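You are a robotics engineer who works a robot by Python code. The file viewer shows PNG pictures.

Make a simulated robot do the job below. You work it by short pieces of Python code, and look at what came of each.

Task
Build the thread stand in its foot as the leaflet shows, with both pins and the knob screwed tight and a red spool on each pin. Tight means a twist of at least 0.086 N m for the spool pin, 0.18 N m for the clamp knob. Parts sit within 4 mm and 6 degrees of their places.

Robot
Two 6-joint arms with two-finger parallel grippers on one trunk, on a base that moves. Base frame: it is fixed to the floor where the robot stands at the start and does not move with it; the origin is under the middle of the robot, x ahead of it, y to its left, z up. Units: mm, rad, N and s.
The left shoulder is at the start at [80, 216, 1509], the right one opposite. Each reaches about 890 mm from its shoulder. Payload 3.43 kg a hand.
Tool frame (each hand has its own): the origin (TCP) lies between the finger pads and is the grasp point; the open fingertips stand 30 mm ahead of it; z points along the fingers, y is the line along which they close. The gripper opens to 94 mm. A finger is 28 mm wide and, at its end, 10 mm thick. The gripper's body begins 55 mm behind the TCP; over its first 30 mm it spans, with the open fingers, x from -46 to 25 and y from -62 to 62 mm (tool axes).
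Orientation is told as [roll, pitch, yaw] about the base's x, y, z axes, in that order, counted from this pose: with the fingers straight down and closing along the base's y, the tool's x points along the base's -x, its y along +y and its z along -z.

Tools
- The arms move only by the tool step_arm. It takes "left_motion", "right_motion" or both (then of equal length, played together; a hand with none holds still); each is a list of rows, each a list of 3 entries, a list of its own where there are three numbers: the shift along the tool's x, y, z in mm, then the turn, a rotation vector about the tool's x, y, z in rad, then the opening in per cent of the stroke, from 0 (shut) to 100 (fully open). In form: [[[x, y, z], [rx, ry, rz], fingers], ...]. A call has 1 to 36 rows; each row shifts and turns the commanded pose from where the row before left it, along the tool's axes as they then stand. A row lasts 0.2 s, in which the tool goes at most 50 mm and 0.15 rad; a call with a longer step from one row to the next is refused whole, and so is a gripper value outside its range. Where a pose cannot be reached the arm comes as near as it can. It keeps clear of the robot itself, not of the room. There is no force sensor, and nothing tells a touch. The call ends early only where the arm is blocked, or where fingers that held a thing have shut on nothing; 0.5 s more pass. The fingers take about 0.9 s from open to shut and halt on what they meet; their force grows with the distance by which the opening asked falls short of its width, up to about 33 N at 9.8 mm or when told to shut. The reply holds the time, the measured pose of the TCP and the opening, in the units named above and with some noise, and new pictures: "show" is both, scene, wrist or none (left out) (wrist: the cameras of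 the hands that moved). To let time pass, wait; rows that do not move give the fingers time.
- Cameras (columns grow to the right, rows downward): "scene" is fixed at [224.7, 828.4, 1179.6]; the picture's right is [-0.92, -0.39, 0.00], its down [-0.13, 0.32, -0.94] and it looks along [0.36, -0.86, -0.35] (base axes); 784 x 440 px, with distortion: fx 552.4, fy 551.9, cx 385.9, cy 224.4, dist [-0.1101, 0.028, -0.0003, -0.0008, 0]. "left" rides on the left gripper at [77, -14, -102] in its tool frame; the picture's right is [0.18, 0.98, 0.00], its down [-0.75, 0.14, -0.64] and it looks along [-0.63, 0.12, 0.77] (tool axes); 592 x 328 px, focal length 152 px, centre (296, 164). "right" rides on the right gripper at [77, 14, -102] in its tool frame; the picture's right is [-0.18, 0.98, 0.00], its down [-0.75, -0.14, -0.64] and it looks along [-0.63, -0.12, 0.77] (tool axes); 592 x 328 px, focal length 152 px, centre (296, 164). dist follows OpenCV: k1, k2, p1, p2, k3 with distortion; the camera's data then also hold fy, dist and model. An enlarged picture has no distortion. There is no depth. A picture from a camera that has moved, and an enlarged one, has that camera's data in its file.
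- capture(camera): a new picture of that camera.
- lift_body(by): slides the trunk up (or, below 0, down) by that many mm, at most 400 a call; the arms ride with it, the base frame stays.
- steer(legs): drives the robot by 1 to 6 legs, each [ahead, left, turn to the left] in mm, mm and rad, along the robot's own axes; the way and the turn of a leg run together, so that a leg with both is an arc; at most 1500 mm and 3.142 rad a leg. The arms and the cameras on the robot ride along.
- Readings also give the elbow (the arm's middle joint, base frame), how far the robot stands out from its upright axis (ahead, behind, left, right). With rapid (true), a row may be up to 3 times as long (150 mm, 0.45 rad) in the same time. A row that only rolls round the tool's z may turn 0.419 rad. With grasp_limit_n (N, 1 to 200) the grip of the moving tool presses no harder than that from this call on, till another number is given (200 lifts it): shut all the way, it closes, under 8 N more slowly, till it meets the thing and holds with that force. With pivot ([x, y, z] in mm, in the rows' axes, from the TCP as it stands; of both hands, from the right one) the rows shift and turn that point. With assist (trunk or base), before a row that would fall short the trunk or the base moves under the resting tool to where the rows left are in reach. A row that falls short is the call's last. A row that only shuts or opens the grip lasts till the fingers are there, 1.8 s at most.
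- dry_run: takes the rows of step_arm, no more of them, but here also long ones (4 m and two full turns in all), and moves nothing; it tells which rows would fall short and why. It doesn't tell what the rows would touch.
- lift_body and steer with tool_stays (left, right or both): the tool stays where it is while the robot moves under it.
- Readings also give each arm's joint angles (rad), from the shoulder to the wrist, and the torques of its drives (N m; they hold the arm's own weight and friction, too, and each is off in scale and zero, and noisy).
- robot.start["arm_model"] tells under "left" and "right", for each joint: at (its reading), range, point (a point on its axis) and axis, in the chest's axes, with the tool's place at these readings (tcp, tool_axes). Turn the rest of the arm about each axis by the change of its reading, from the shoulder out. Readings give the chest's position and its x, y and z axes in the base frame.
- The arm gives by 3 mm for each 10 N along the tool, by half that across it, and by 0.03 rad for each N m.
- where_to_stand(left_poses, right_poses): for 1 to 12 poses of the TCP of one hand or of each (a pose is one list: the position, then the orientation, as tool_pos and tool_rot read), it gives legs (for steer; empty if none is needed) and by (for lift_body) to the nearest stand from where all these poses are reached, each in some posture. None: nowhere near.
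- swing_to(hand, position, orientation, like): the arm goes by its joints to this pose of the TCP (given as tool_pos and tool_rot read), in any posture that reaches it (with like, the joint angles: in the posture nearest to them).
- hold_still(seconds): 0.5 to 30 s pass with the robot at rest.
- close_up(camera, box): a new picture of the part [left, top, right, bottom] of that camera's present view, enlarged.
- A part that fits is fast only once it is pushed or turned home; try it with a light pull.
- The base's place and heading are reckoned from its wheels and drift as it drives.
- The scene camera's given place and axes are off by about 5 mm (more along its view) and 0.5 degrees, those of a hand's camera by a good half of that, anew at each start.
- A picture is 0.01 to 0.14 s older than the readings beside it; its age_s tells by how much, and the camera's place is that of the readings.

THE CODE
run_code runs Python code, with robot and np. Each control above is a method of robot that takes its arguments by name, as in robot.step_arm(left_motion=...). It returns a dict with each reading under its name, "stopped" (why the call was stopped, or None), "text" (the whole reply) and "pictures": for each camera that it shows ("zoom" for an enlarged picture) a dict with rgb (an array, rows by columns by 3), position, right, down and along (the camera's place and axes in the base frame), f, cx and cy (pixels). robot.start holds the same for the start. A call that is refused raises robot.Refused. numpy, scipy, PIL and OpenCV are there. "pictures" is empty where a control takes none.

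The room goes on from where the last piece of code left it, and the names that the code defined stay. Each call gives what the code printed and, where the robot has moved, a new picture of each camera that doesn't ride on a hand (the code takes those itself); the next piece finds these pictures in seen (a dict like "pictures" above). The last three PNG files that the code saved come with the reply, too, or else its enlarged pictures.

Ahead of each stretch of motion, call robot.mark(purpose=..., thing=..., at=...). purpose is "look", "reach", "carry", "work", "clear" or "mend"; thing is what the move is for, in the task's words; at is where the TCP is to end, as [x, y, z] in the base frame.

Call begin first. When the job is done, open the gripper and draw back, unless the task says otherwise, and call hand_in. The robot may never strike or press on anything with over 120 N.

Request:
begin()

```text
The code runs in /workdir/runs/start0.
time_s: 0.0
left_tool_pos: [540.2, -14.9, 1014.7]
left_tool_rot: [0.0, 0.0, 0.001]
left_gripper_width: 94.0
left_joint angles: [-0.464, 0.468, 0.0, 1.278, 0.0, -1.745, 0.464]
left_joint torques: [2.15, 17.19, 0.18, 8.02, -0.12, 0.09, -0.12]
left_elbow: [255.1, 127.5, 1202.4]
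right_tool_pos: [320.0, -670.1, 1033.4]
right_tool_rot: [-0.001, 0.0, -0.001]
right_gripper_width: 94.2
right_joint angles: [1.082, 0.468, 0.0, 1.335, 0.0, -1.803, -1.082]
right_joint torques: [0.38, 15.77, -0.68, 4.65, 0.14, 0.01, -0.05]
right_elbow: [172.8, -389.4, 1202.3]
trunk travel left (down, up): [-840.0, 0.0]
robot x, y, heading: [-2.5, 2.8, 0.001]
stands out: [592.0, 332.0, 309.0, 732.0]
chest position: [0.7, -0.0, 1508.7]
chest axes: [[1.0, 0.0, -0.0002], [0.0, 1.0, 0.0002], [0.0002, -0.0002, 1.0]]
at 0 s; pictures: scene
```

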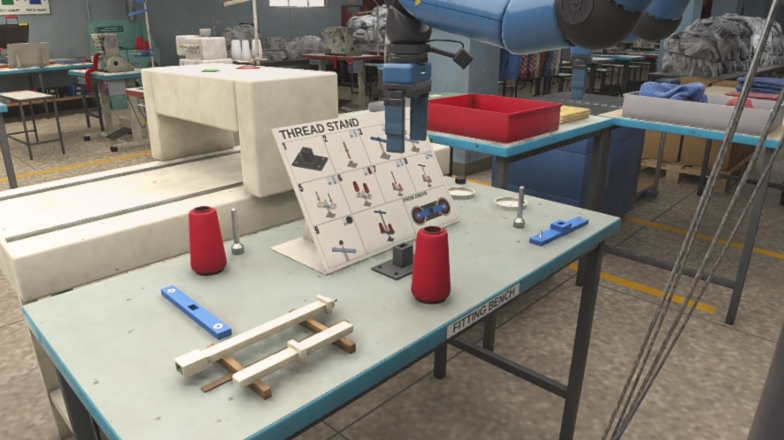

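```python
from PIL import Image
import json
def sv(p,name,s=1):
    im=Image.fromarray(p['rgb'])
    if s!=1: im=im.resize((int(im.width*s),int(im.height*s)),Image.LANCZOS)
    im.save(name)
print(robot.start.keys())
print(robot.start['arm_model'])
r=robot.close_up(camera='scene',box=[265,100,470,280])
print(r['text'])
z=r['pictures']['zoom']; print(z['rgb'].shape, {k:v for k,v in z.items() if k!='rgb'})
sv(z,'a.png')
r=robot.capture(camera='left'); print(r['text']); L0=r['pictures']['left']; sv(L0,'b.png',2)
r=robot.capture(camera='right'); R0=r['pictures']['right']; sv(R0,'c.png',2)
```

```text
dict_keys(['stopped', 'text', 'time_s', 'left_tool_pos', 'left_tool_rot', 'left_gripper_width', 'left_joint angles', 'left_joint torques', 'left_elbow', 'right_tool_pos', 'right_tool_rot', 'right_gripper_width', 'right_joint angles', 'right_joint torques', 'right_elbow', 'trunk travel left (down, up)', 'robot x, y, heading', 'stands out', 'chest position', 'chest axes', 'pictures', 'arm_model'])
{'left': {'at': [-0.46408, 0.46705, 0.0, 1.27776, 0.0, -1.74463, 0.46391], 'range': [[-1.8675, 1.8675], [-1.15192, 2.16421], [0.0, 0.0], [0.03491, 2.56563], [-2.86234, 2.86234], [-2.00713, 2.00713], [-3.00197, 3.00197]], 'point': [[79.7, 215.9, 102.1], [79.7, 215.9, 0.2], [123.5, 193.9, -96.9], [255.2, 128.0, -306.7], [350.5, 80.3, -325.5], [540.7, -14.9, -288.1], [540.7, -14.9, -358.1]], 'axis': [[-0.0002, 0.0002, 1.0], [-0.4476, -0.8942, 0.0], [0.0, 0.0, 0.0], [-0.4476, -0.8942, 0.0], [-0.8807, 0.4408, -0.1734], [-0.4476, -0.8943, 0.0], [-0.0003, 0.0001, 1.0]], 'slides': [False, False, False, False, False, False, False], 'tcp': [540.7, -14.9, -493.1], 'tool_axes': [[-1.0, 0.0002, -0.0003], [0.0002, 1.0, -0.0001], [0.0003, -0.0001, -1.0]]}, 'right': {'at': [1.08263, 0.46722, 0.0, 1.33518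, 0.0, -1.80258, -1.08263], 'range': [[-1.8675, 1.8675], [-1.15192, 2.16421], [0.0, 0.0], [0.03491, 2.56563], [-2.86234, 2.86234], [-2.00713, 2.00713], [-3.00197, 3.00197]], 'point': [[79.7, -215.4, 102.1], [79.7, -215.4, 0.3], [102.7, -258.7, -96.8], [171.8, -388.8, -306.6], [222.2, -483.7, -319.3], [320.7, -669.3, -269.6], [320.7, -669.3, -339.6]], 'axis': [[0.0002, -0.0002, -1.0], [-0.8832, -0.469, -0.0001], [0.0, 0.0, 0.0], [-0.8832, -0.469, -0.0001], [0.4564, -0.8596, 0.2299], [-0.8832, -0.469, -0.0001], [0.0002, -0.0002, -1.0]], 'slides': [False, False, False, False, False, False, False], 'tcp': [320.8, -669.4, -474.6], 'tool_axes': [[-1.0, 0.0, -0.0002], [0.0, 1.0, -0.0002], [0.0002, -0.0002, -1.0]]}}
2.44 times; it has an f, cx and cy of its own
(443, 784, 3) {'position': array([ 224.7,  828.4, 1179.6]), 'right': array([-0.9216, -0.3882,  0.    ]), 'down': array([-0.1343,  0.3187, -0.9383]), 'along': array([ 0.3643, -0.8647, -0.3458]), 'f': 1347.0, 'cx': 437.3, 'cy': 306.8, 'age_s': 0.061}
taken
at 0 s; pictures: a.png, b.png, c.png
```

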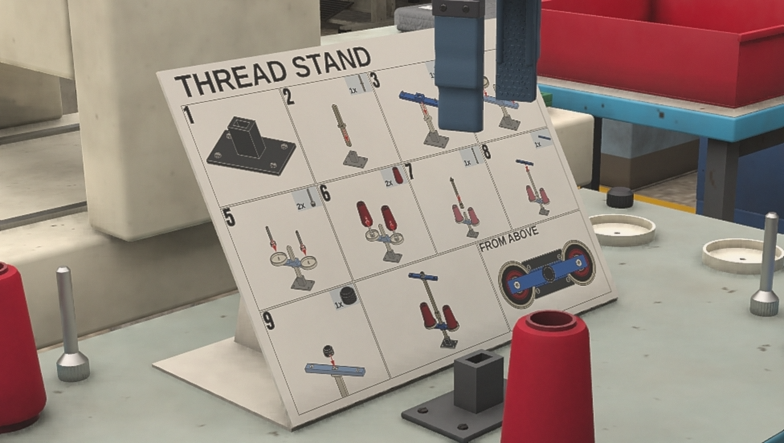

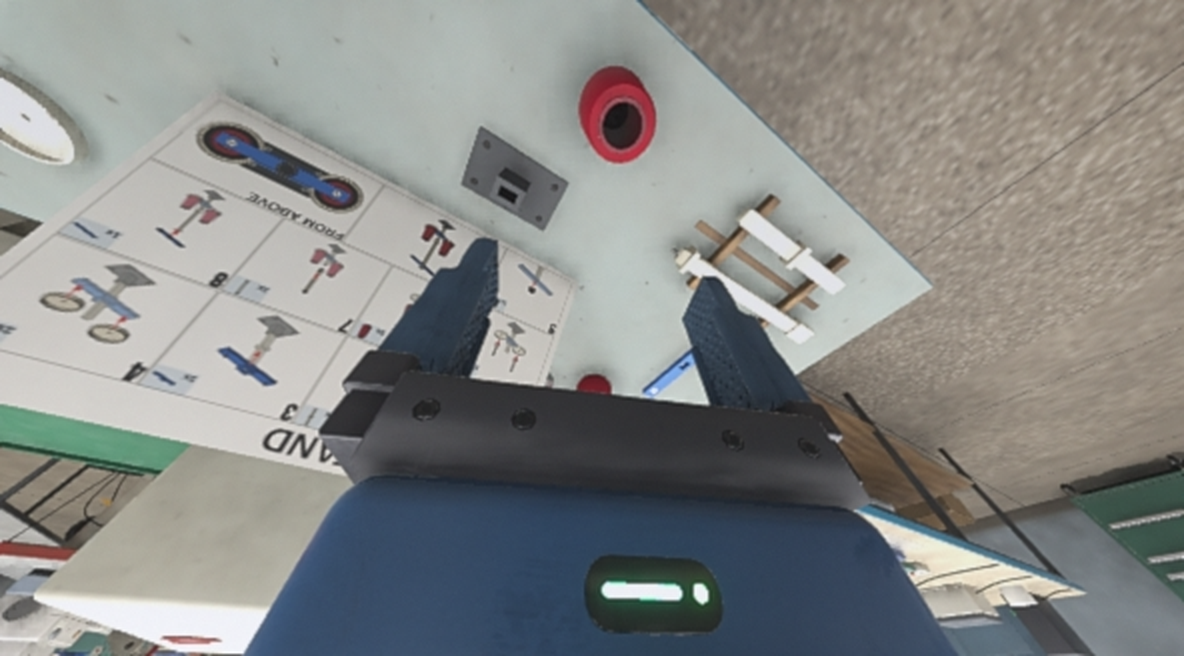

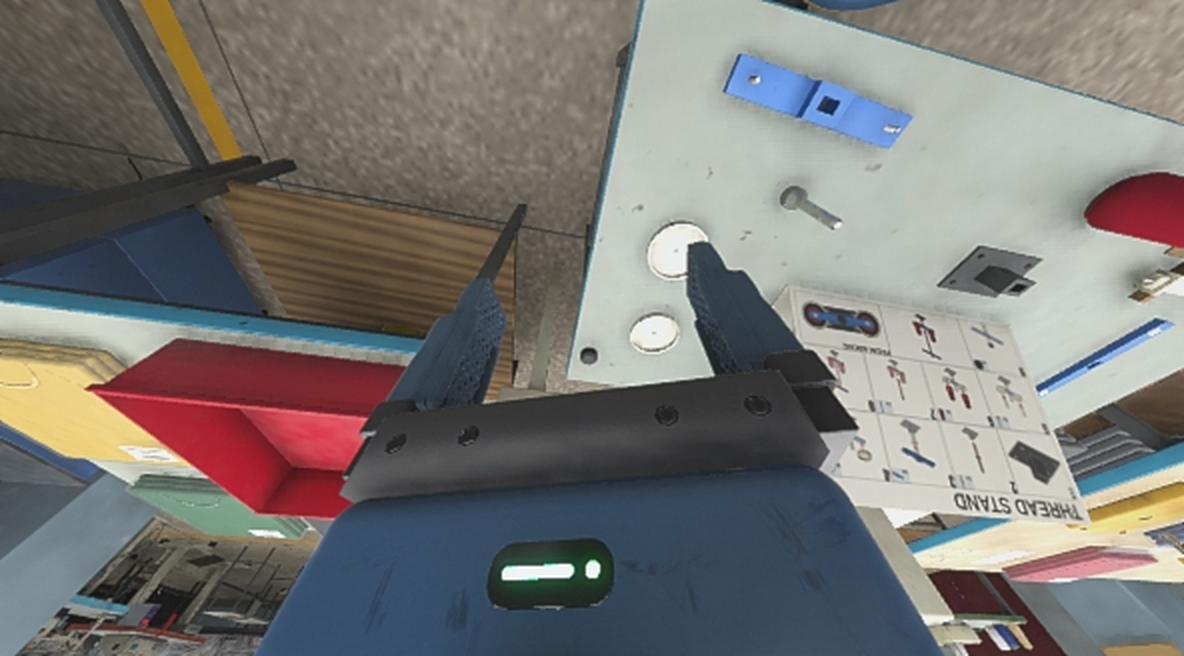

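```python
def zoom(cam,box,name=None,s=1):
    r=robot.close_up(camera=cam,box=box)
    z=r['pictures']['zoom']
    if name: sv(z,name,s)
    return z
z1=zoom('scene',[275,125,385,187],'a.png',1.5)
z2=zoom('scene',[295,165,405,227],'b.png',1.5)
z3=zoom('scene',[310,205,420,267],'c.png',1.5)
```

```text
at 0 s; pictures: a.png, b.png, c.png
```

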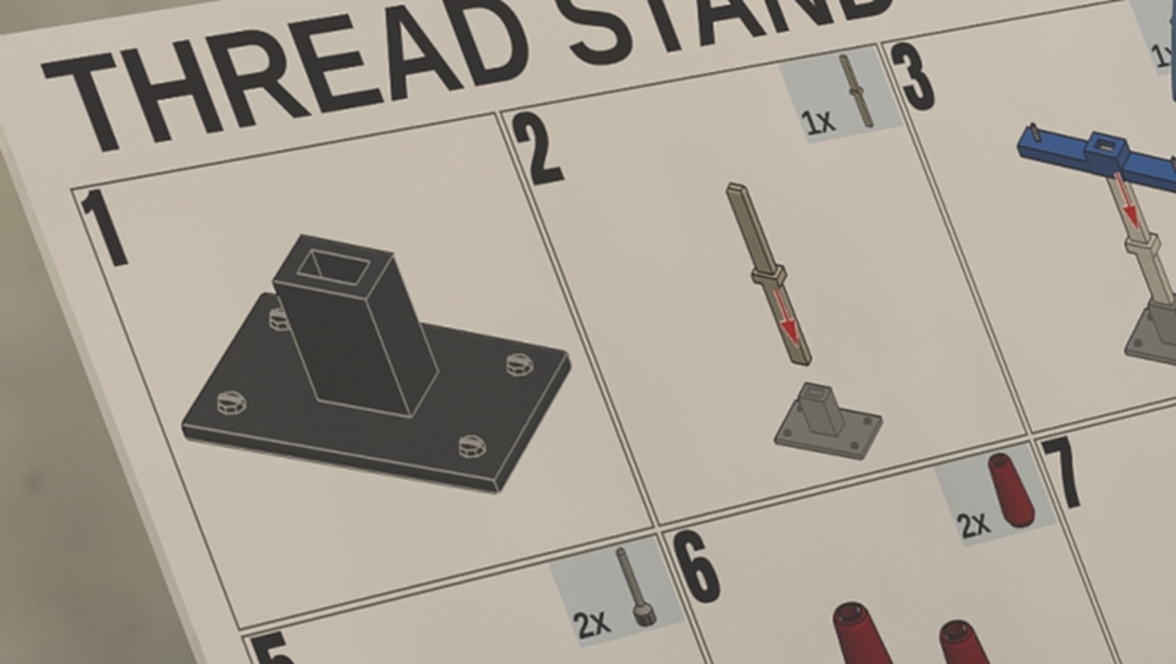

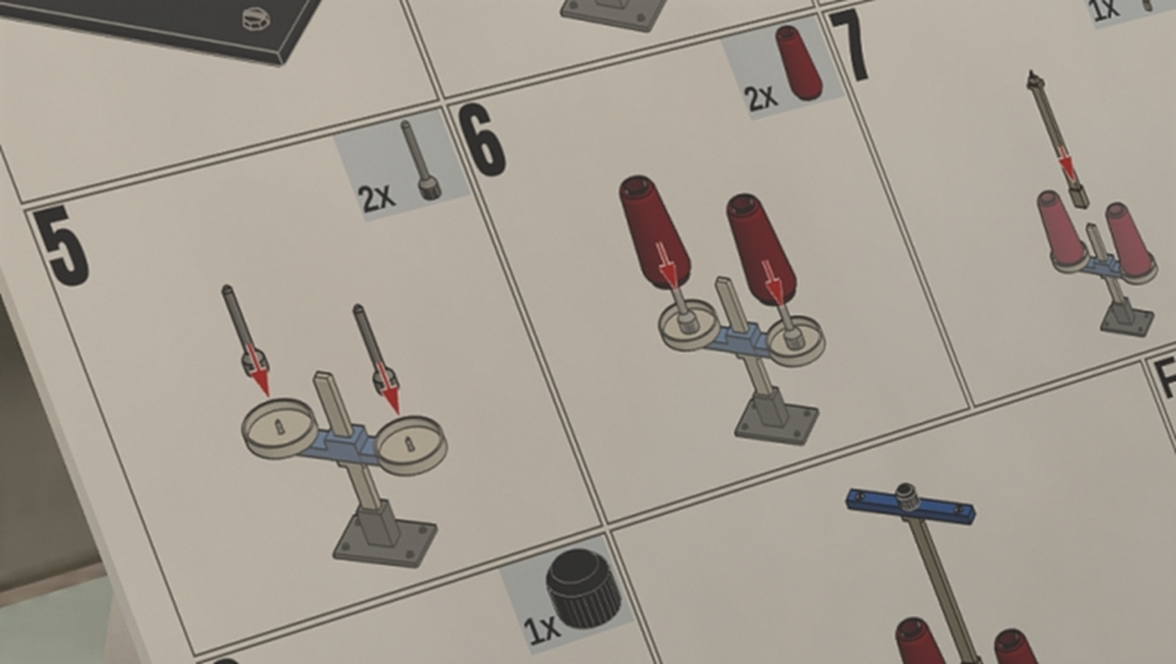

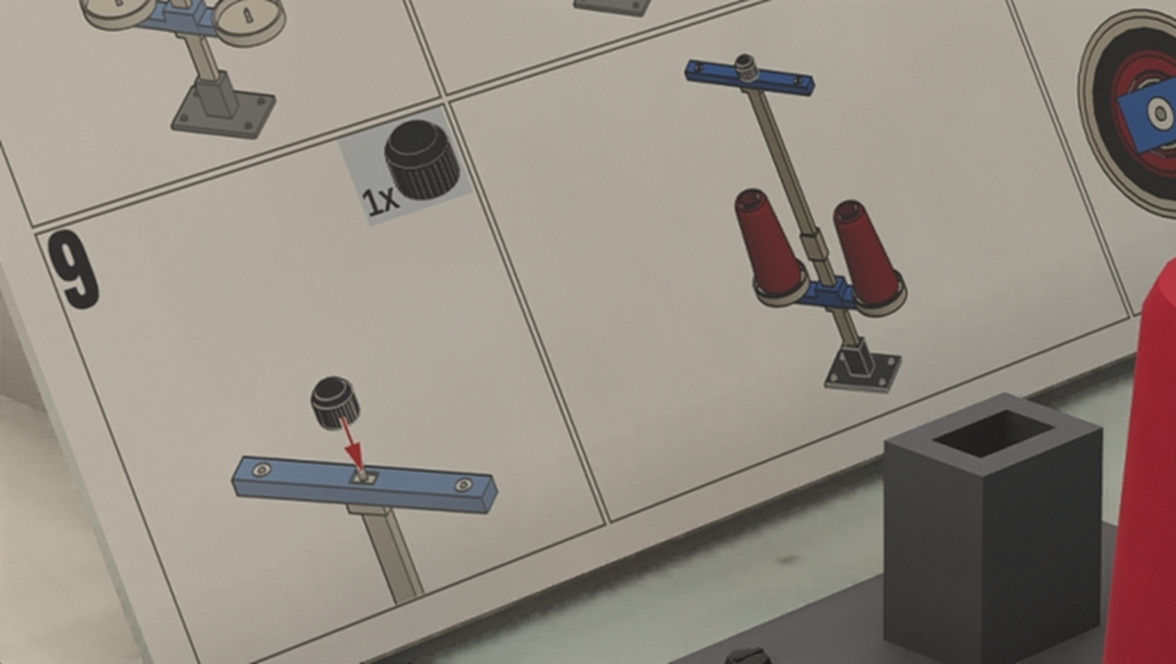

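```python
z1=zoom('scene',[355,110,455,167],'a.png',1.5)
z2=zoom('scene',[370,145,470,201],'b.png',1.5)
z3=zoom('scene',[385,180,485,236],'c.png',1.5)
```

```text
at 0 s; pictures: a.png, b.png, c.png
```

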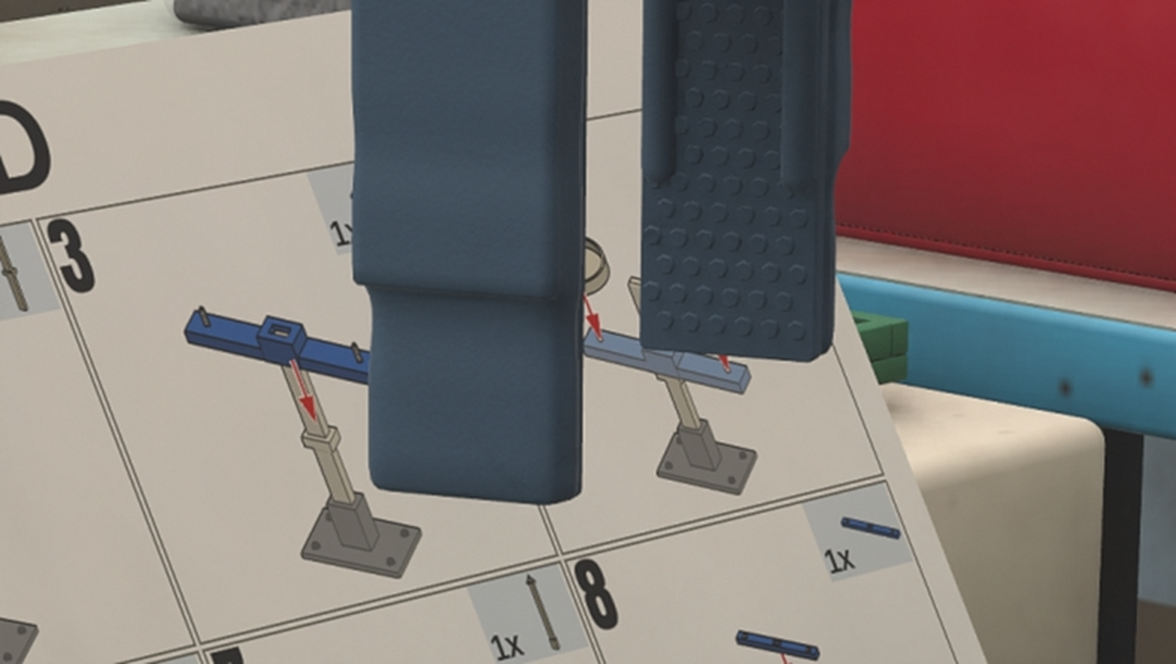

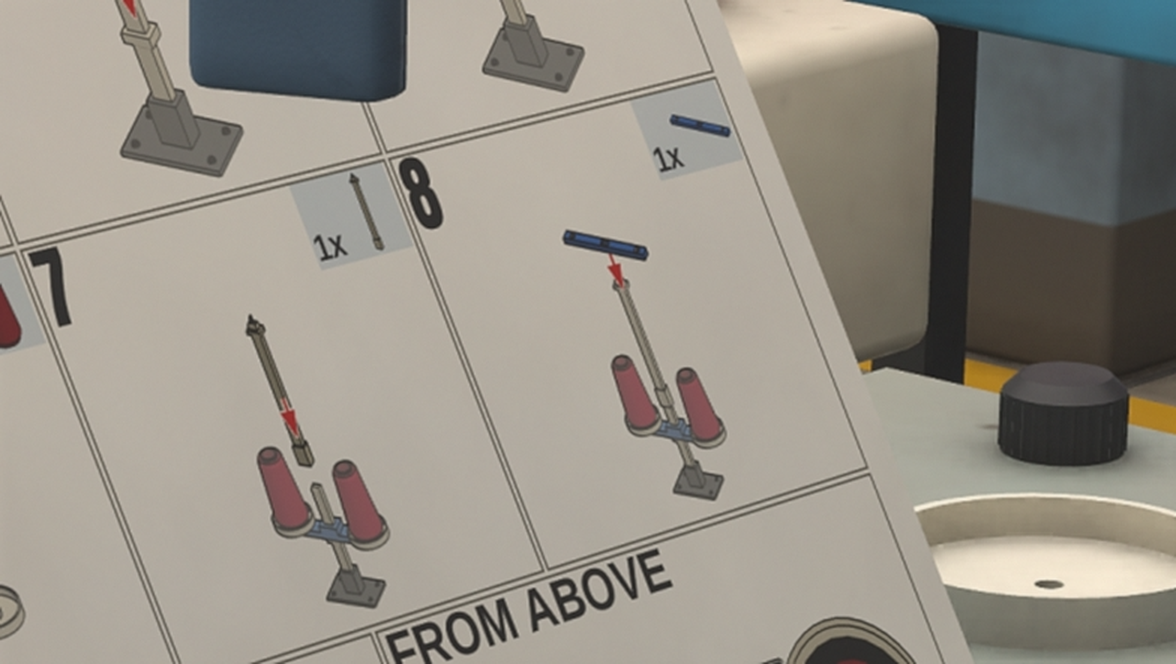

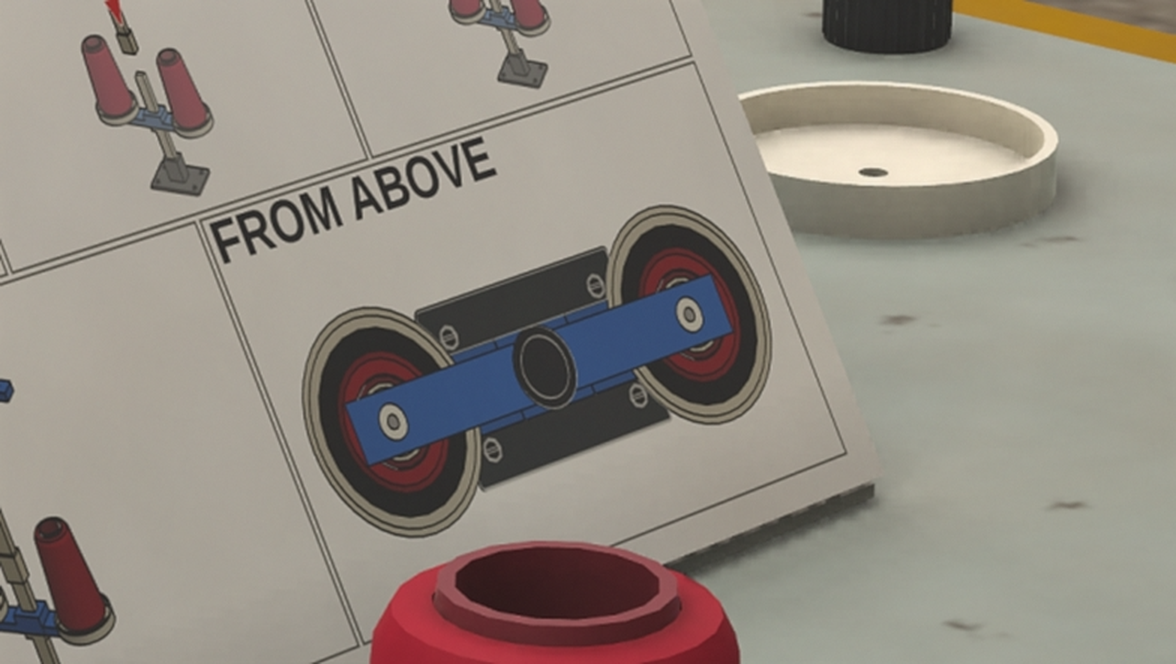

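```python
def svr(p,name,s=1,rot=180):
    im=Image.fromarray(p['rgb']).rotate(rot,expand=True)
    if s!=1: im=im.resize((int(im.width*s),int(im.height*s)),Image.LANCZOS)
    im.save(name)
z1=zoom('left',[0,110,170,204]); svr(z1,'a.png',2)
z2=zoom('left',[20,80,200,180]); svr(z2,'b.png',2)
z3=zoom('left',[80,45,200,115]); svr(z3,'c.png',2)
print(z1['rgb'].shape)
```

```text
(328, 592, 3)
at 0 s; pictures: a.png, b.png, c.png
```

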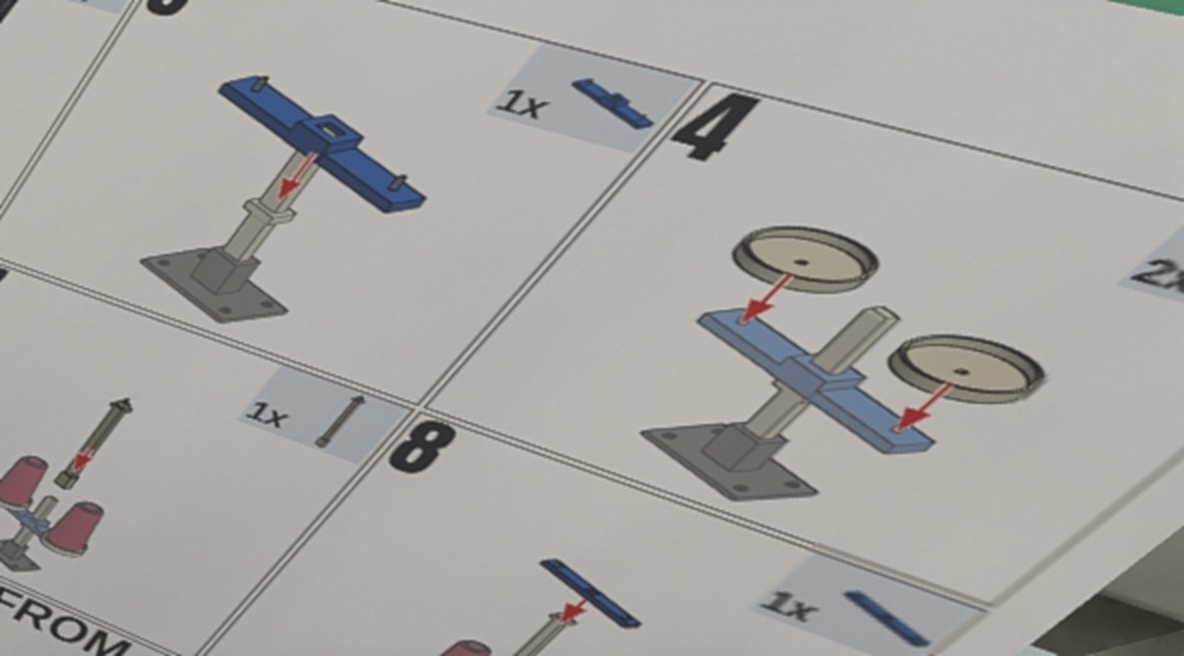

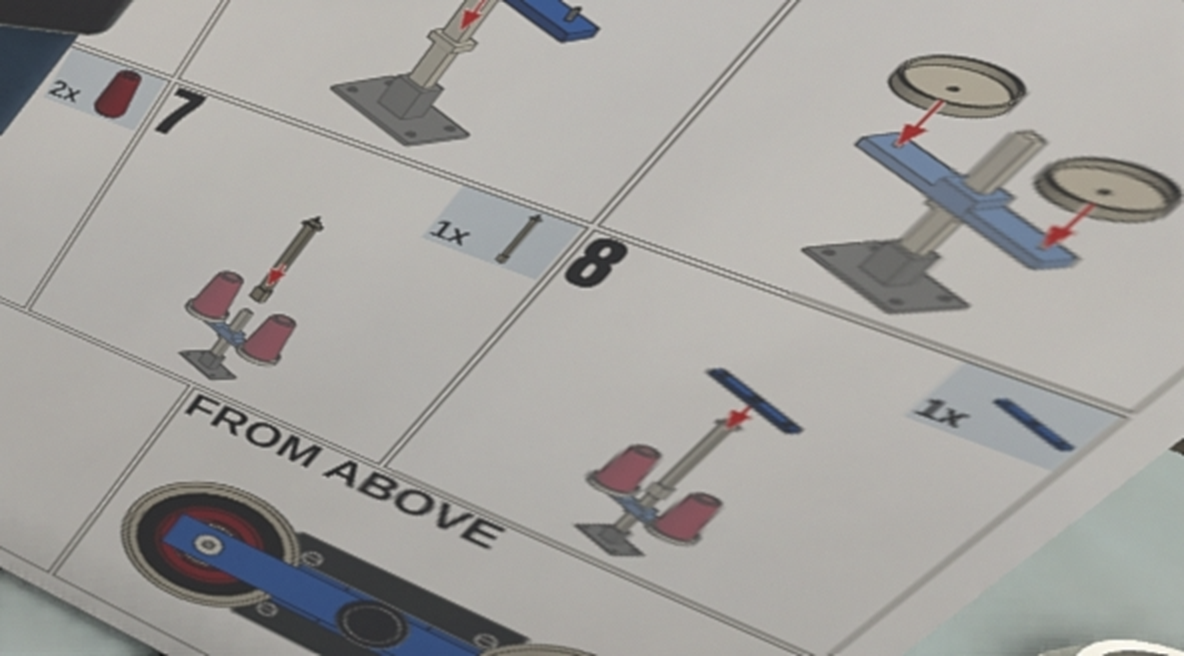

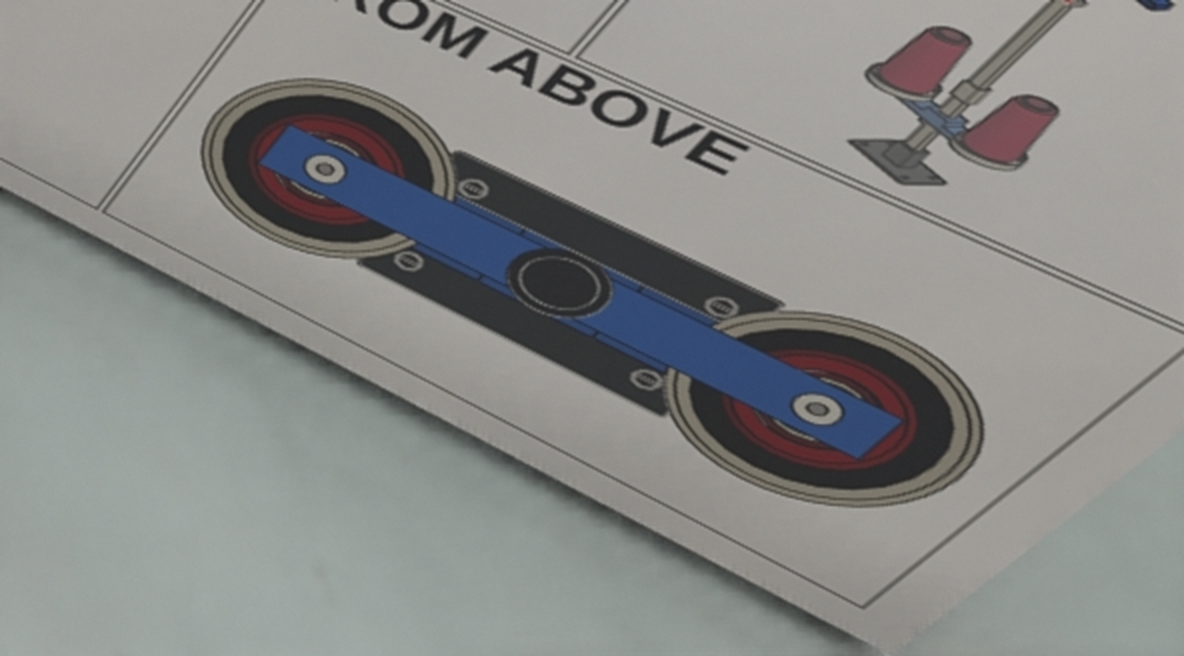

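```python
S1=zoom('scene',[160,280,370,410],'a.png',1.7)
S2=zoom('scene',[430,165,600,260],'b.png',1.7)
S3=zoom('scene',[340,215,490,310],'c.png',1.7)
```

```text
at 0 s; pictures: a.png, b.png, c.png
```

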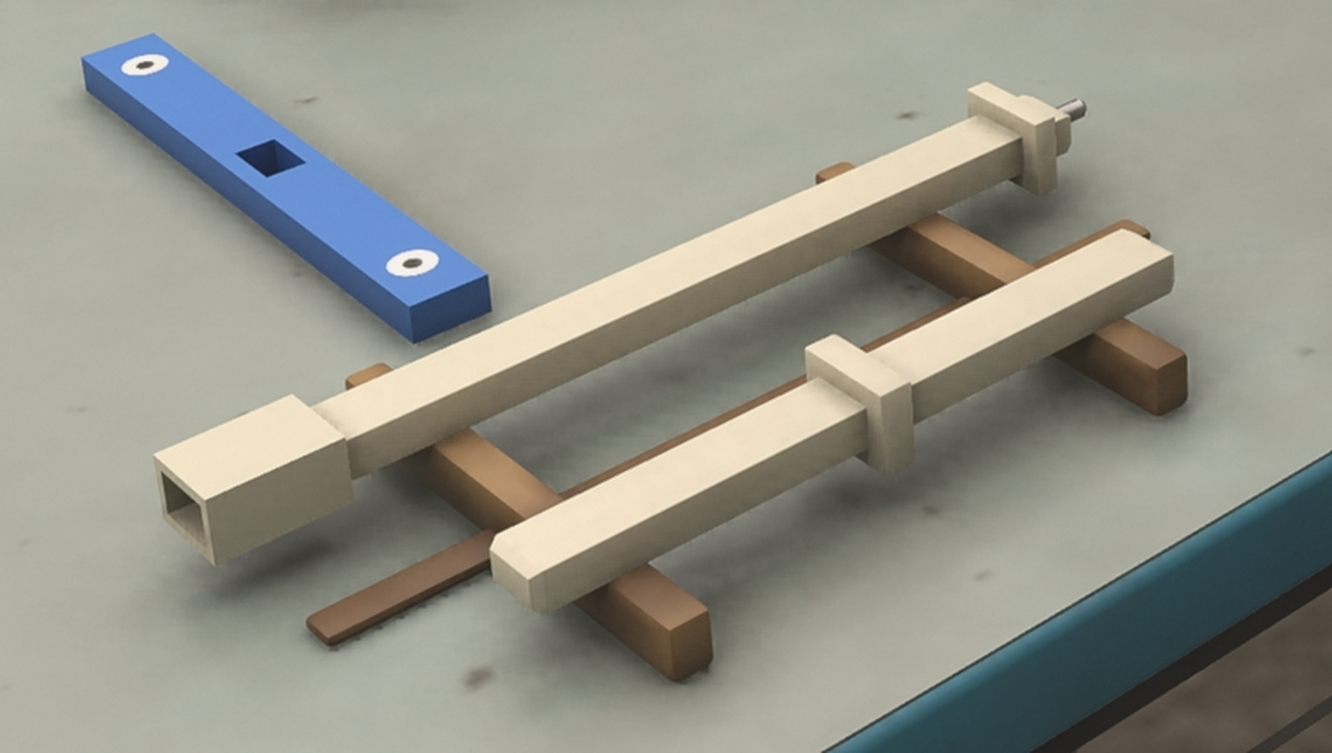

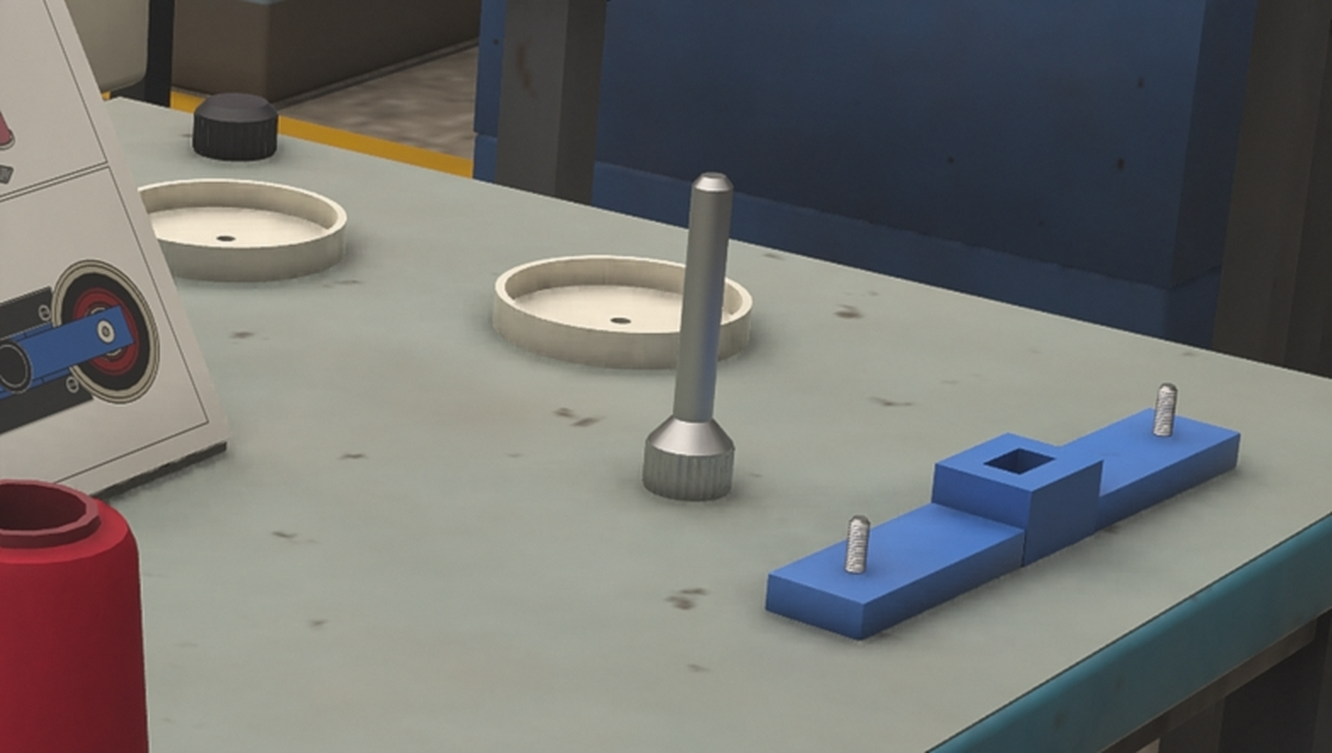

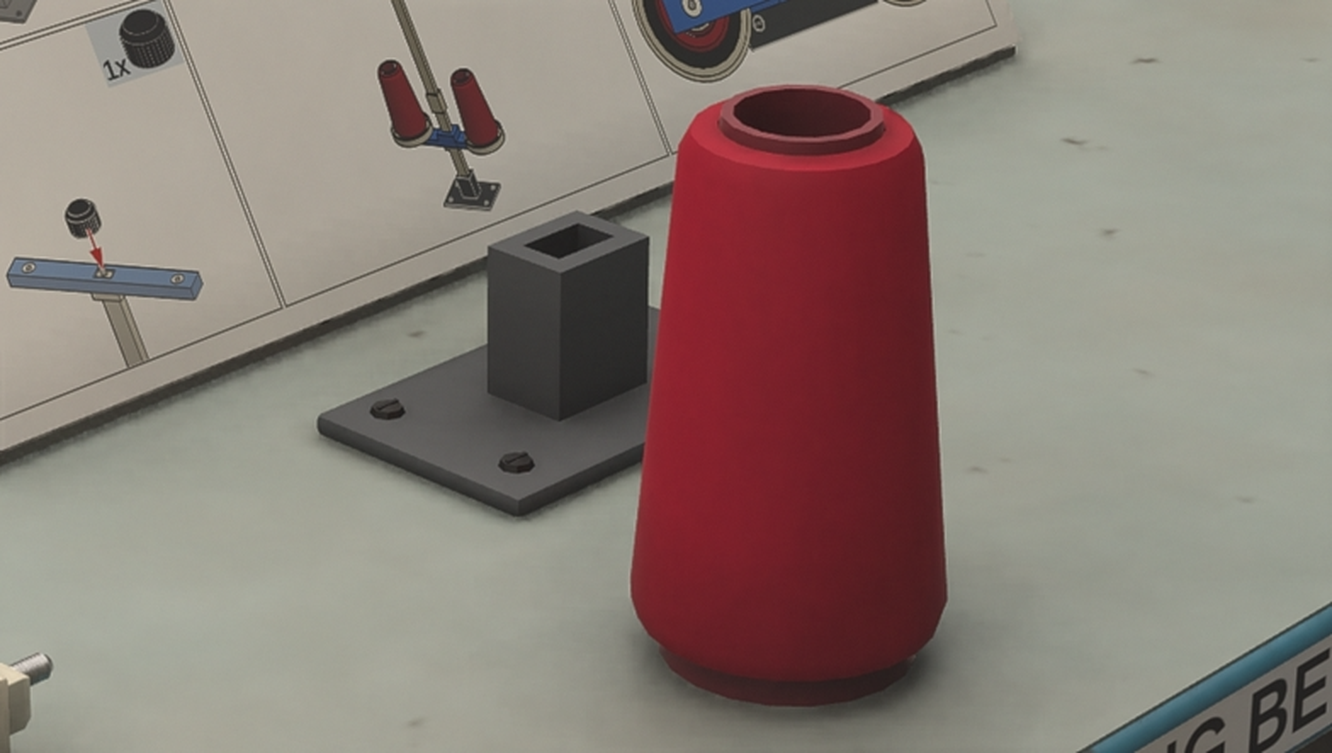

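```python
S4=zoom('scene',[150,195,300,285],'a.png',1.7)
L1=zoom('left',[220,25,340,120],'b.png',2)
L2=zoom('left',[315,90,445,200],'c.png',2)
for z in (S1,S2,S3,S4,L1,L2): print({k:v for k,v in z.items() if k!='rgb'},z['rgb'].shape)
```

```text
{'position': array([ 224.7,  828.4, 1179.6]), 'right': array([-0.9216, -0.3882,  0.    ]), 'down': array([-0.1343,  0.3187, -0.9383]), 'along': array([ 0.3643, -0.8647, -0.3458]), 'f': 1803.7, 'cx': 797.9, 'cy': -182.0, 'age_s': 0.061} (443, 784, 3)
{'position': array([ 224.7,  828.4, 1179.6]), 'right': array([-0.9216, -0.3882,  0.    ]), 'down': array([-0.1343,  0.3187, -0.9383]), 'along': array([ 0.3643, -0.8647, -0.3458]), 'f': 2488.8, 'cx': -199.1, 'cy': 276.2, 'age_s': 0.061} (443, 784, 3)
{'position': array([ 224.7,  828.4, 1179.6]), 'right': array([-0.9216, -0.3882,  0.    ]), 'down': array([-0.1343,  0.3187, -0.9383]), 'along': array([ 0.3643, -0.8647, -0.3458]), 'f': 2559.0, 'cx': 255.7, 'cy': 43.5, 'age_s': 0.061} (443, 784, 3)
{'position': array([ 224.7,  828.4, 1179.6]), 'right': array([-0.9216, -0.3882,  0.    ]), 'down': array([-0.1343,  0.3187, -0.9383]), 'along': array([ 0.3643, -0.8647, -0.3458]), 'f': 2665.4, 'cx': 1180.5, 'cy': 144.4, 'age_s': 0.061} (443, 784, 3)
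{'position': array([ 464.3,  -30.4, 1116.4]), 'right': array([-0.1846,  0.9828, -0.0011]), 'down': array([0.7538, 0.1423, 0.6416]), 'along': array([ 0.6307,  0.1176, -0.7671]), 'f': 525.8, 'cx': 351.2, 'cy': 479.9, 'age_s': 0.027} (328, 592, 3)
{'position': array([ 464.3,  -30.4, 1116.4]), 'right': array([-0.1846,  0.9828, -0.0011]), 'down': array([0.7538, 0.1423, 0.6416]), 'along': array([ 0.6307,  0.1176, -0.7671]), 'f': 454.1, 'cx': 45.5, 'cy': 220.7, 'age_s': 0.027} (328, 592, 3)
at 0 s; pictures: a.png, b.png, c.png
```

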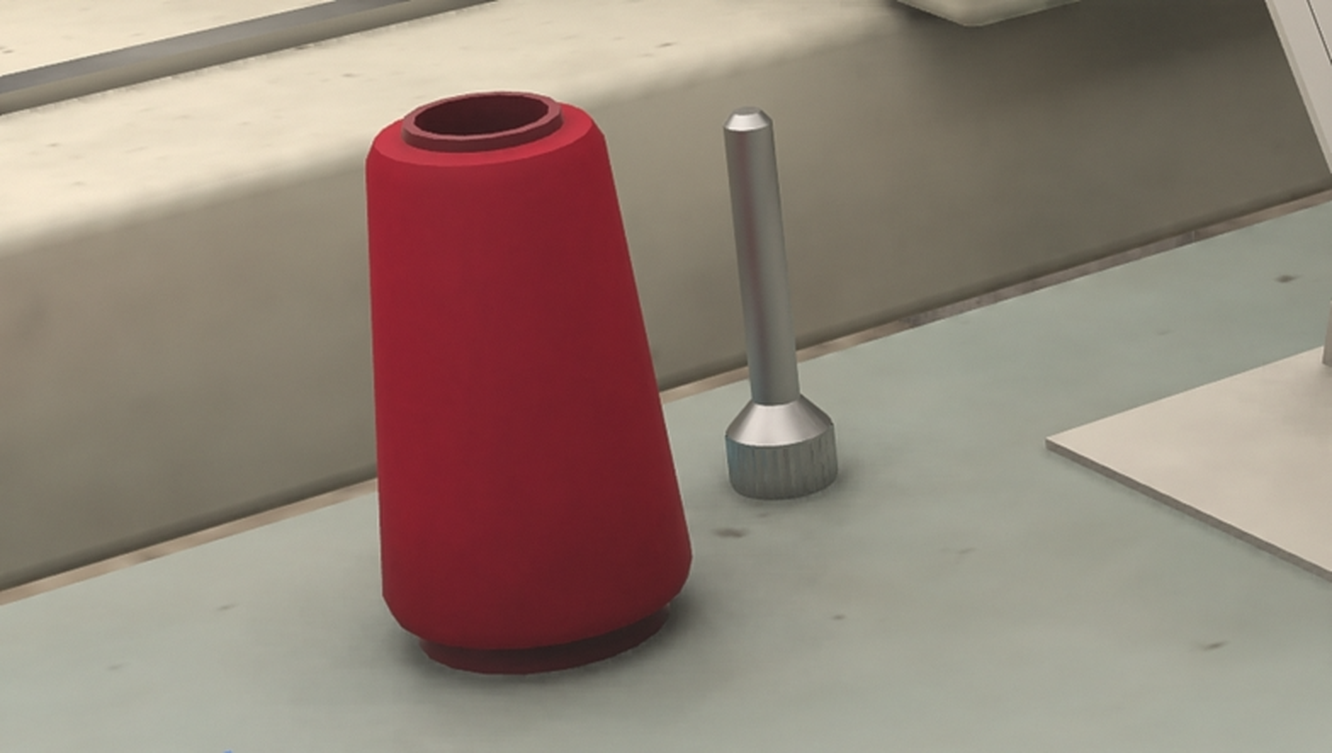

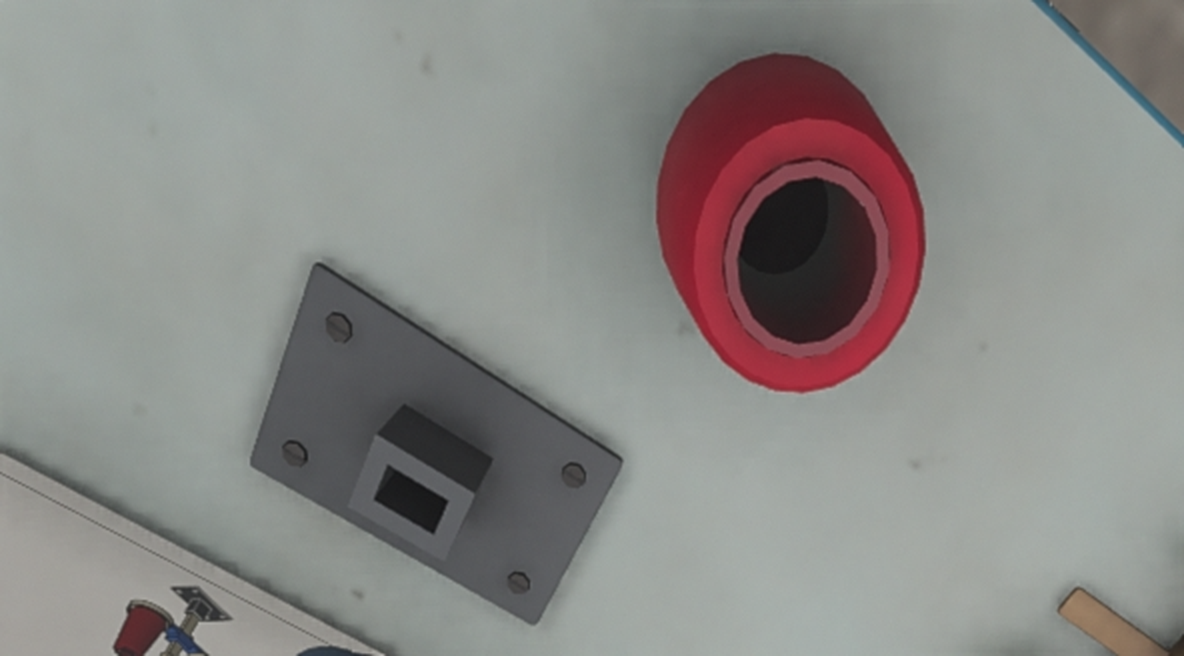

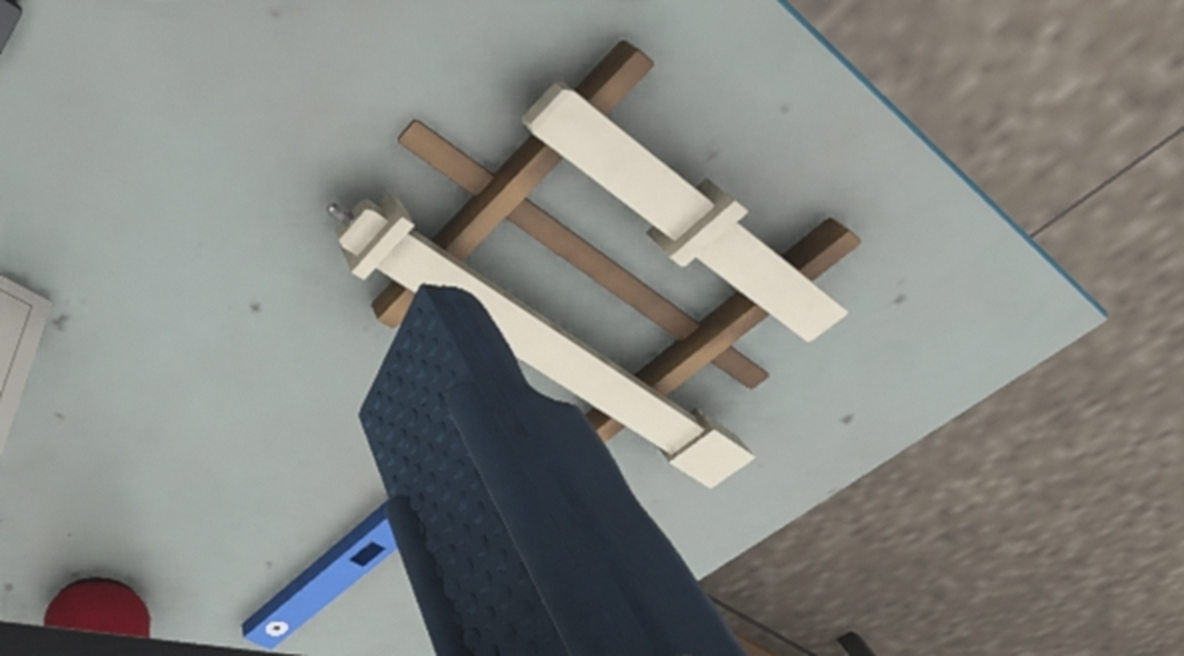

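```python
R1=zoom('right',[350,15,470,85],'a.png',2)
R2=zoom('right',[280,85,430,190],'b.png',2)
R3=zoom('right',[455,80,592,160],'c.png',2)
for z in (R1,R2,R3): print({k:v for k,v in z.items() if k!='rgb'},z['rgb'].shape)
```

```text
{'position': array([ 244.4, -655.4, 1136.6]), 'right': array([ 1.846e-01,  9.828e-01, -1.000e-04]), 'down': array([ 0.754 , -0.1416,  0.6414]), 'along': array([ 0.6304, -0.1184, -0.7673]), 'f': 713.6, 'cx': -238.2, 'cy': 698.2, 'age_s': 0.039} (328, 592, 3)
{'position': array([ 244.4, -655.4, 1136.6]), 'right': array([ 1.846e-01,  9.828e-01, -1.000e-04]), 'down': array([ 0.754 , -0.1416,  0.6414]), 'along': array([ 0.6304, -0.1184, -0.7673]), 'f': 475.8, 'cx': 111.7, 'cy': 246.8, 'age_s': 0.039} (328, 592, 3)
{'position': array([ 244.4, -655.4, 1136.6]), 'right': array([ 1.846e-01,  9.828e-01, -1.000e-04]), 'down': array([ 0.754 , -0.1416,  0.6414]), 'along': array([ 0.6304, -0.1184, -0.7673]), 'f': 624.4, 'cx': -621.6, 'cy': 344.4, 'age_s': 0.039} (328, 592, 3)
at 0 s; pictures: a.png, b.png, c.png
```

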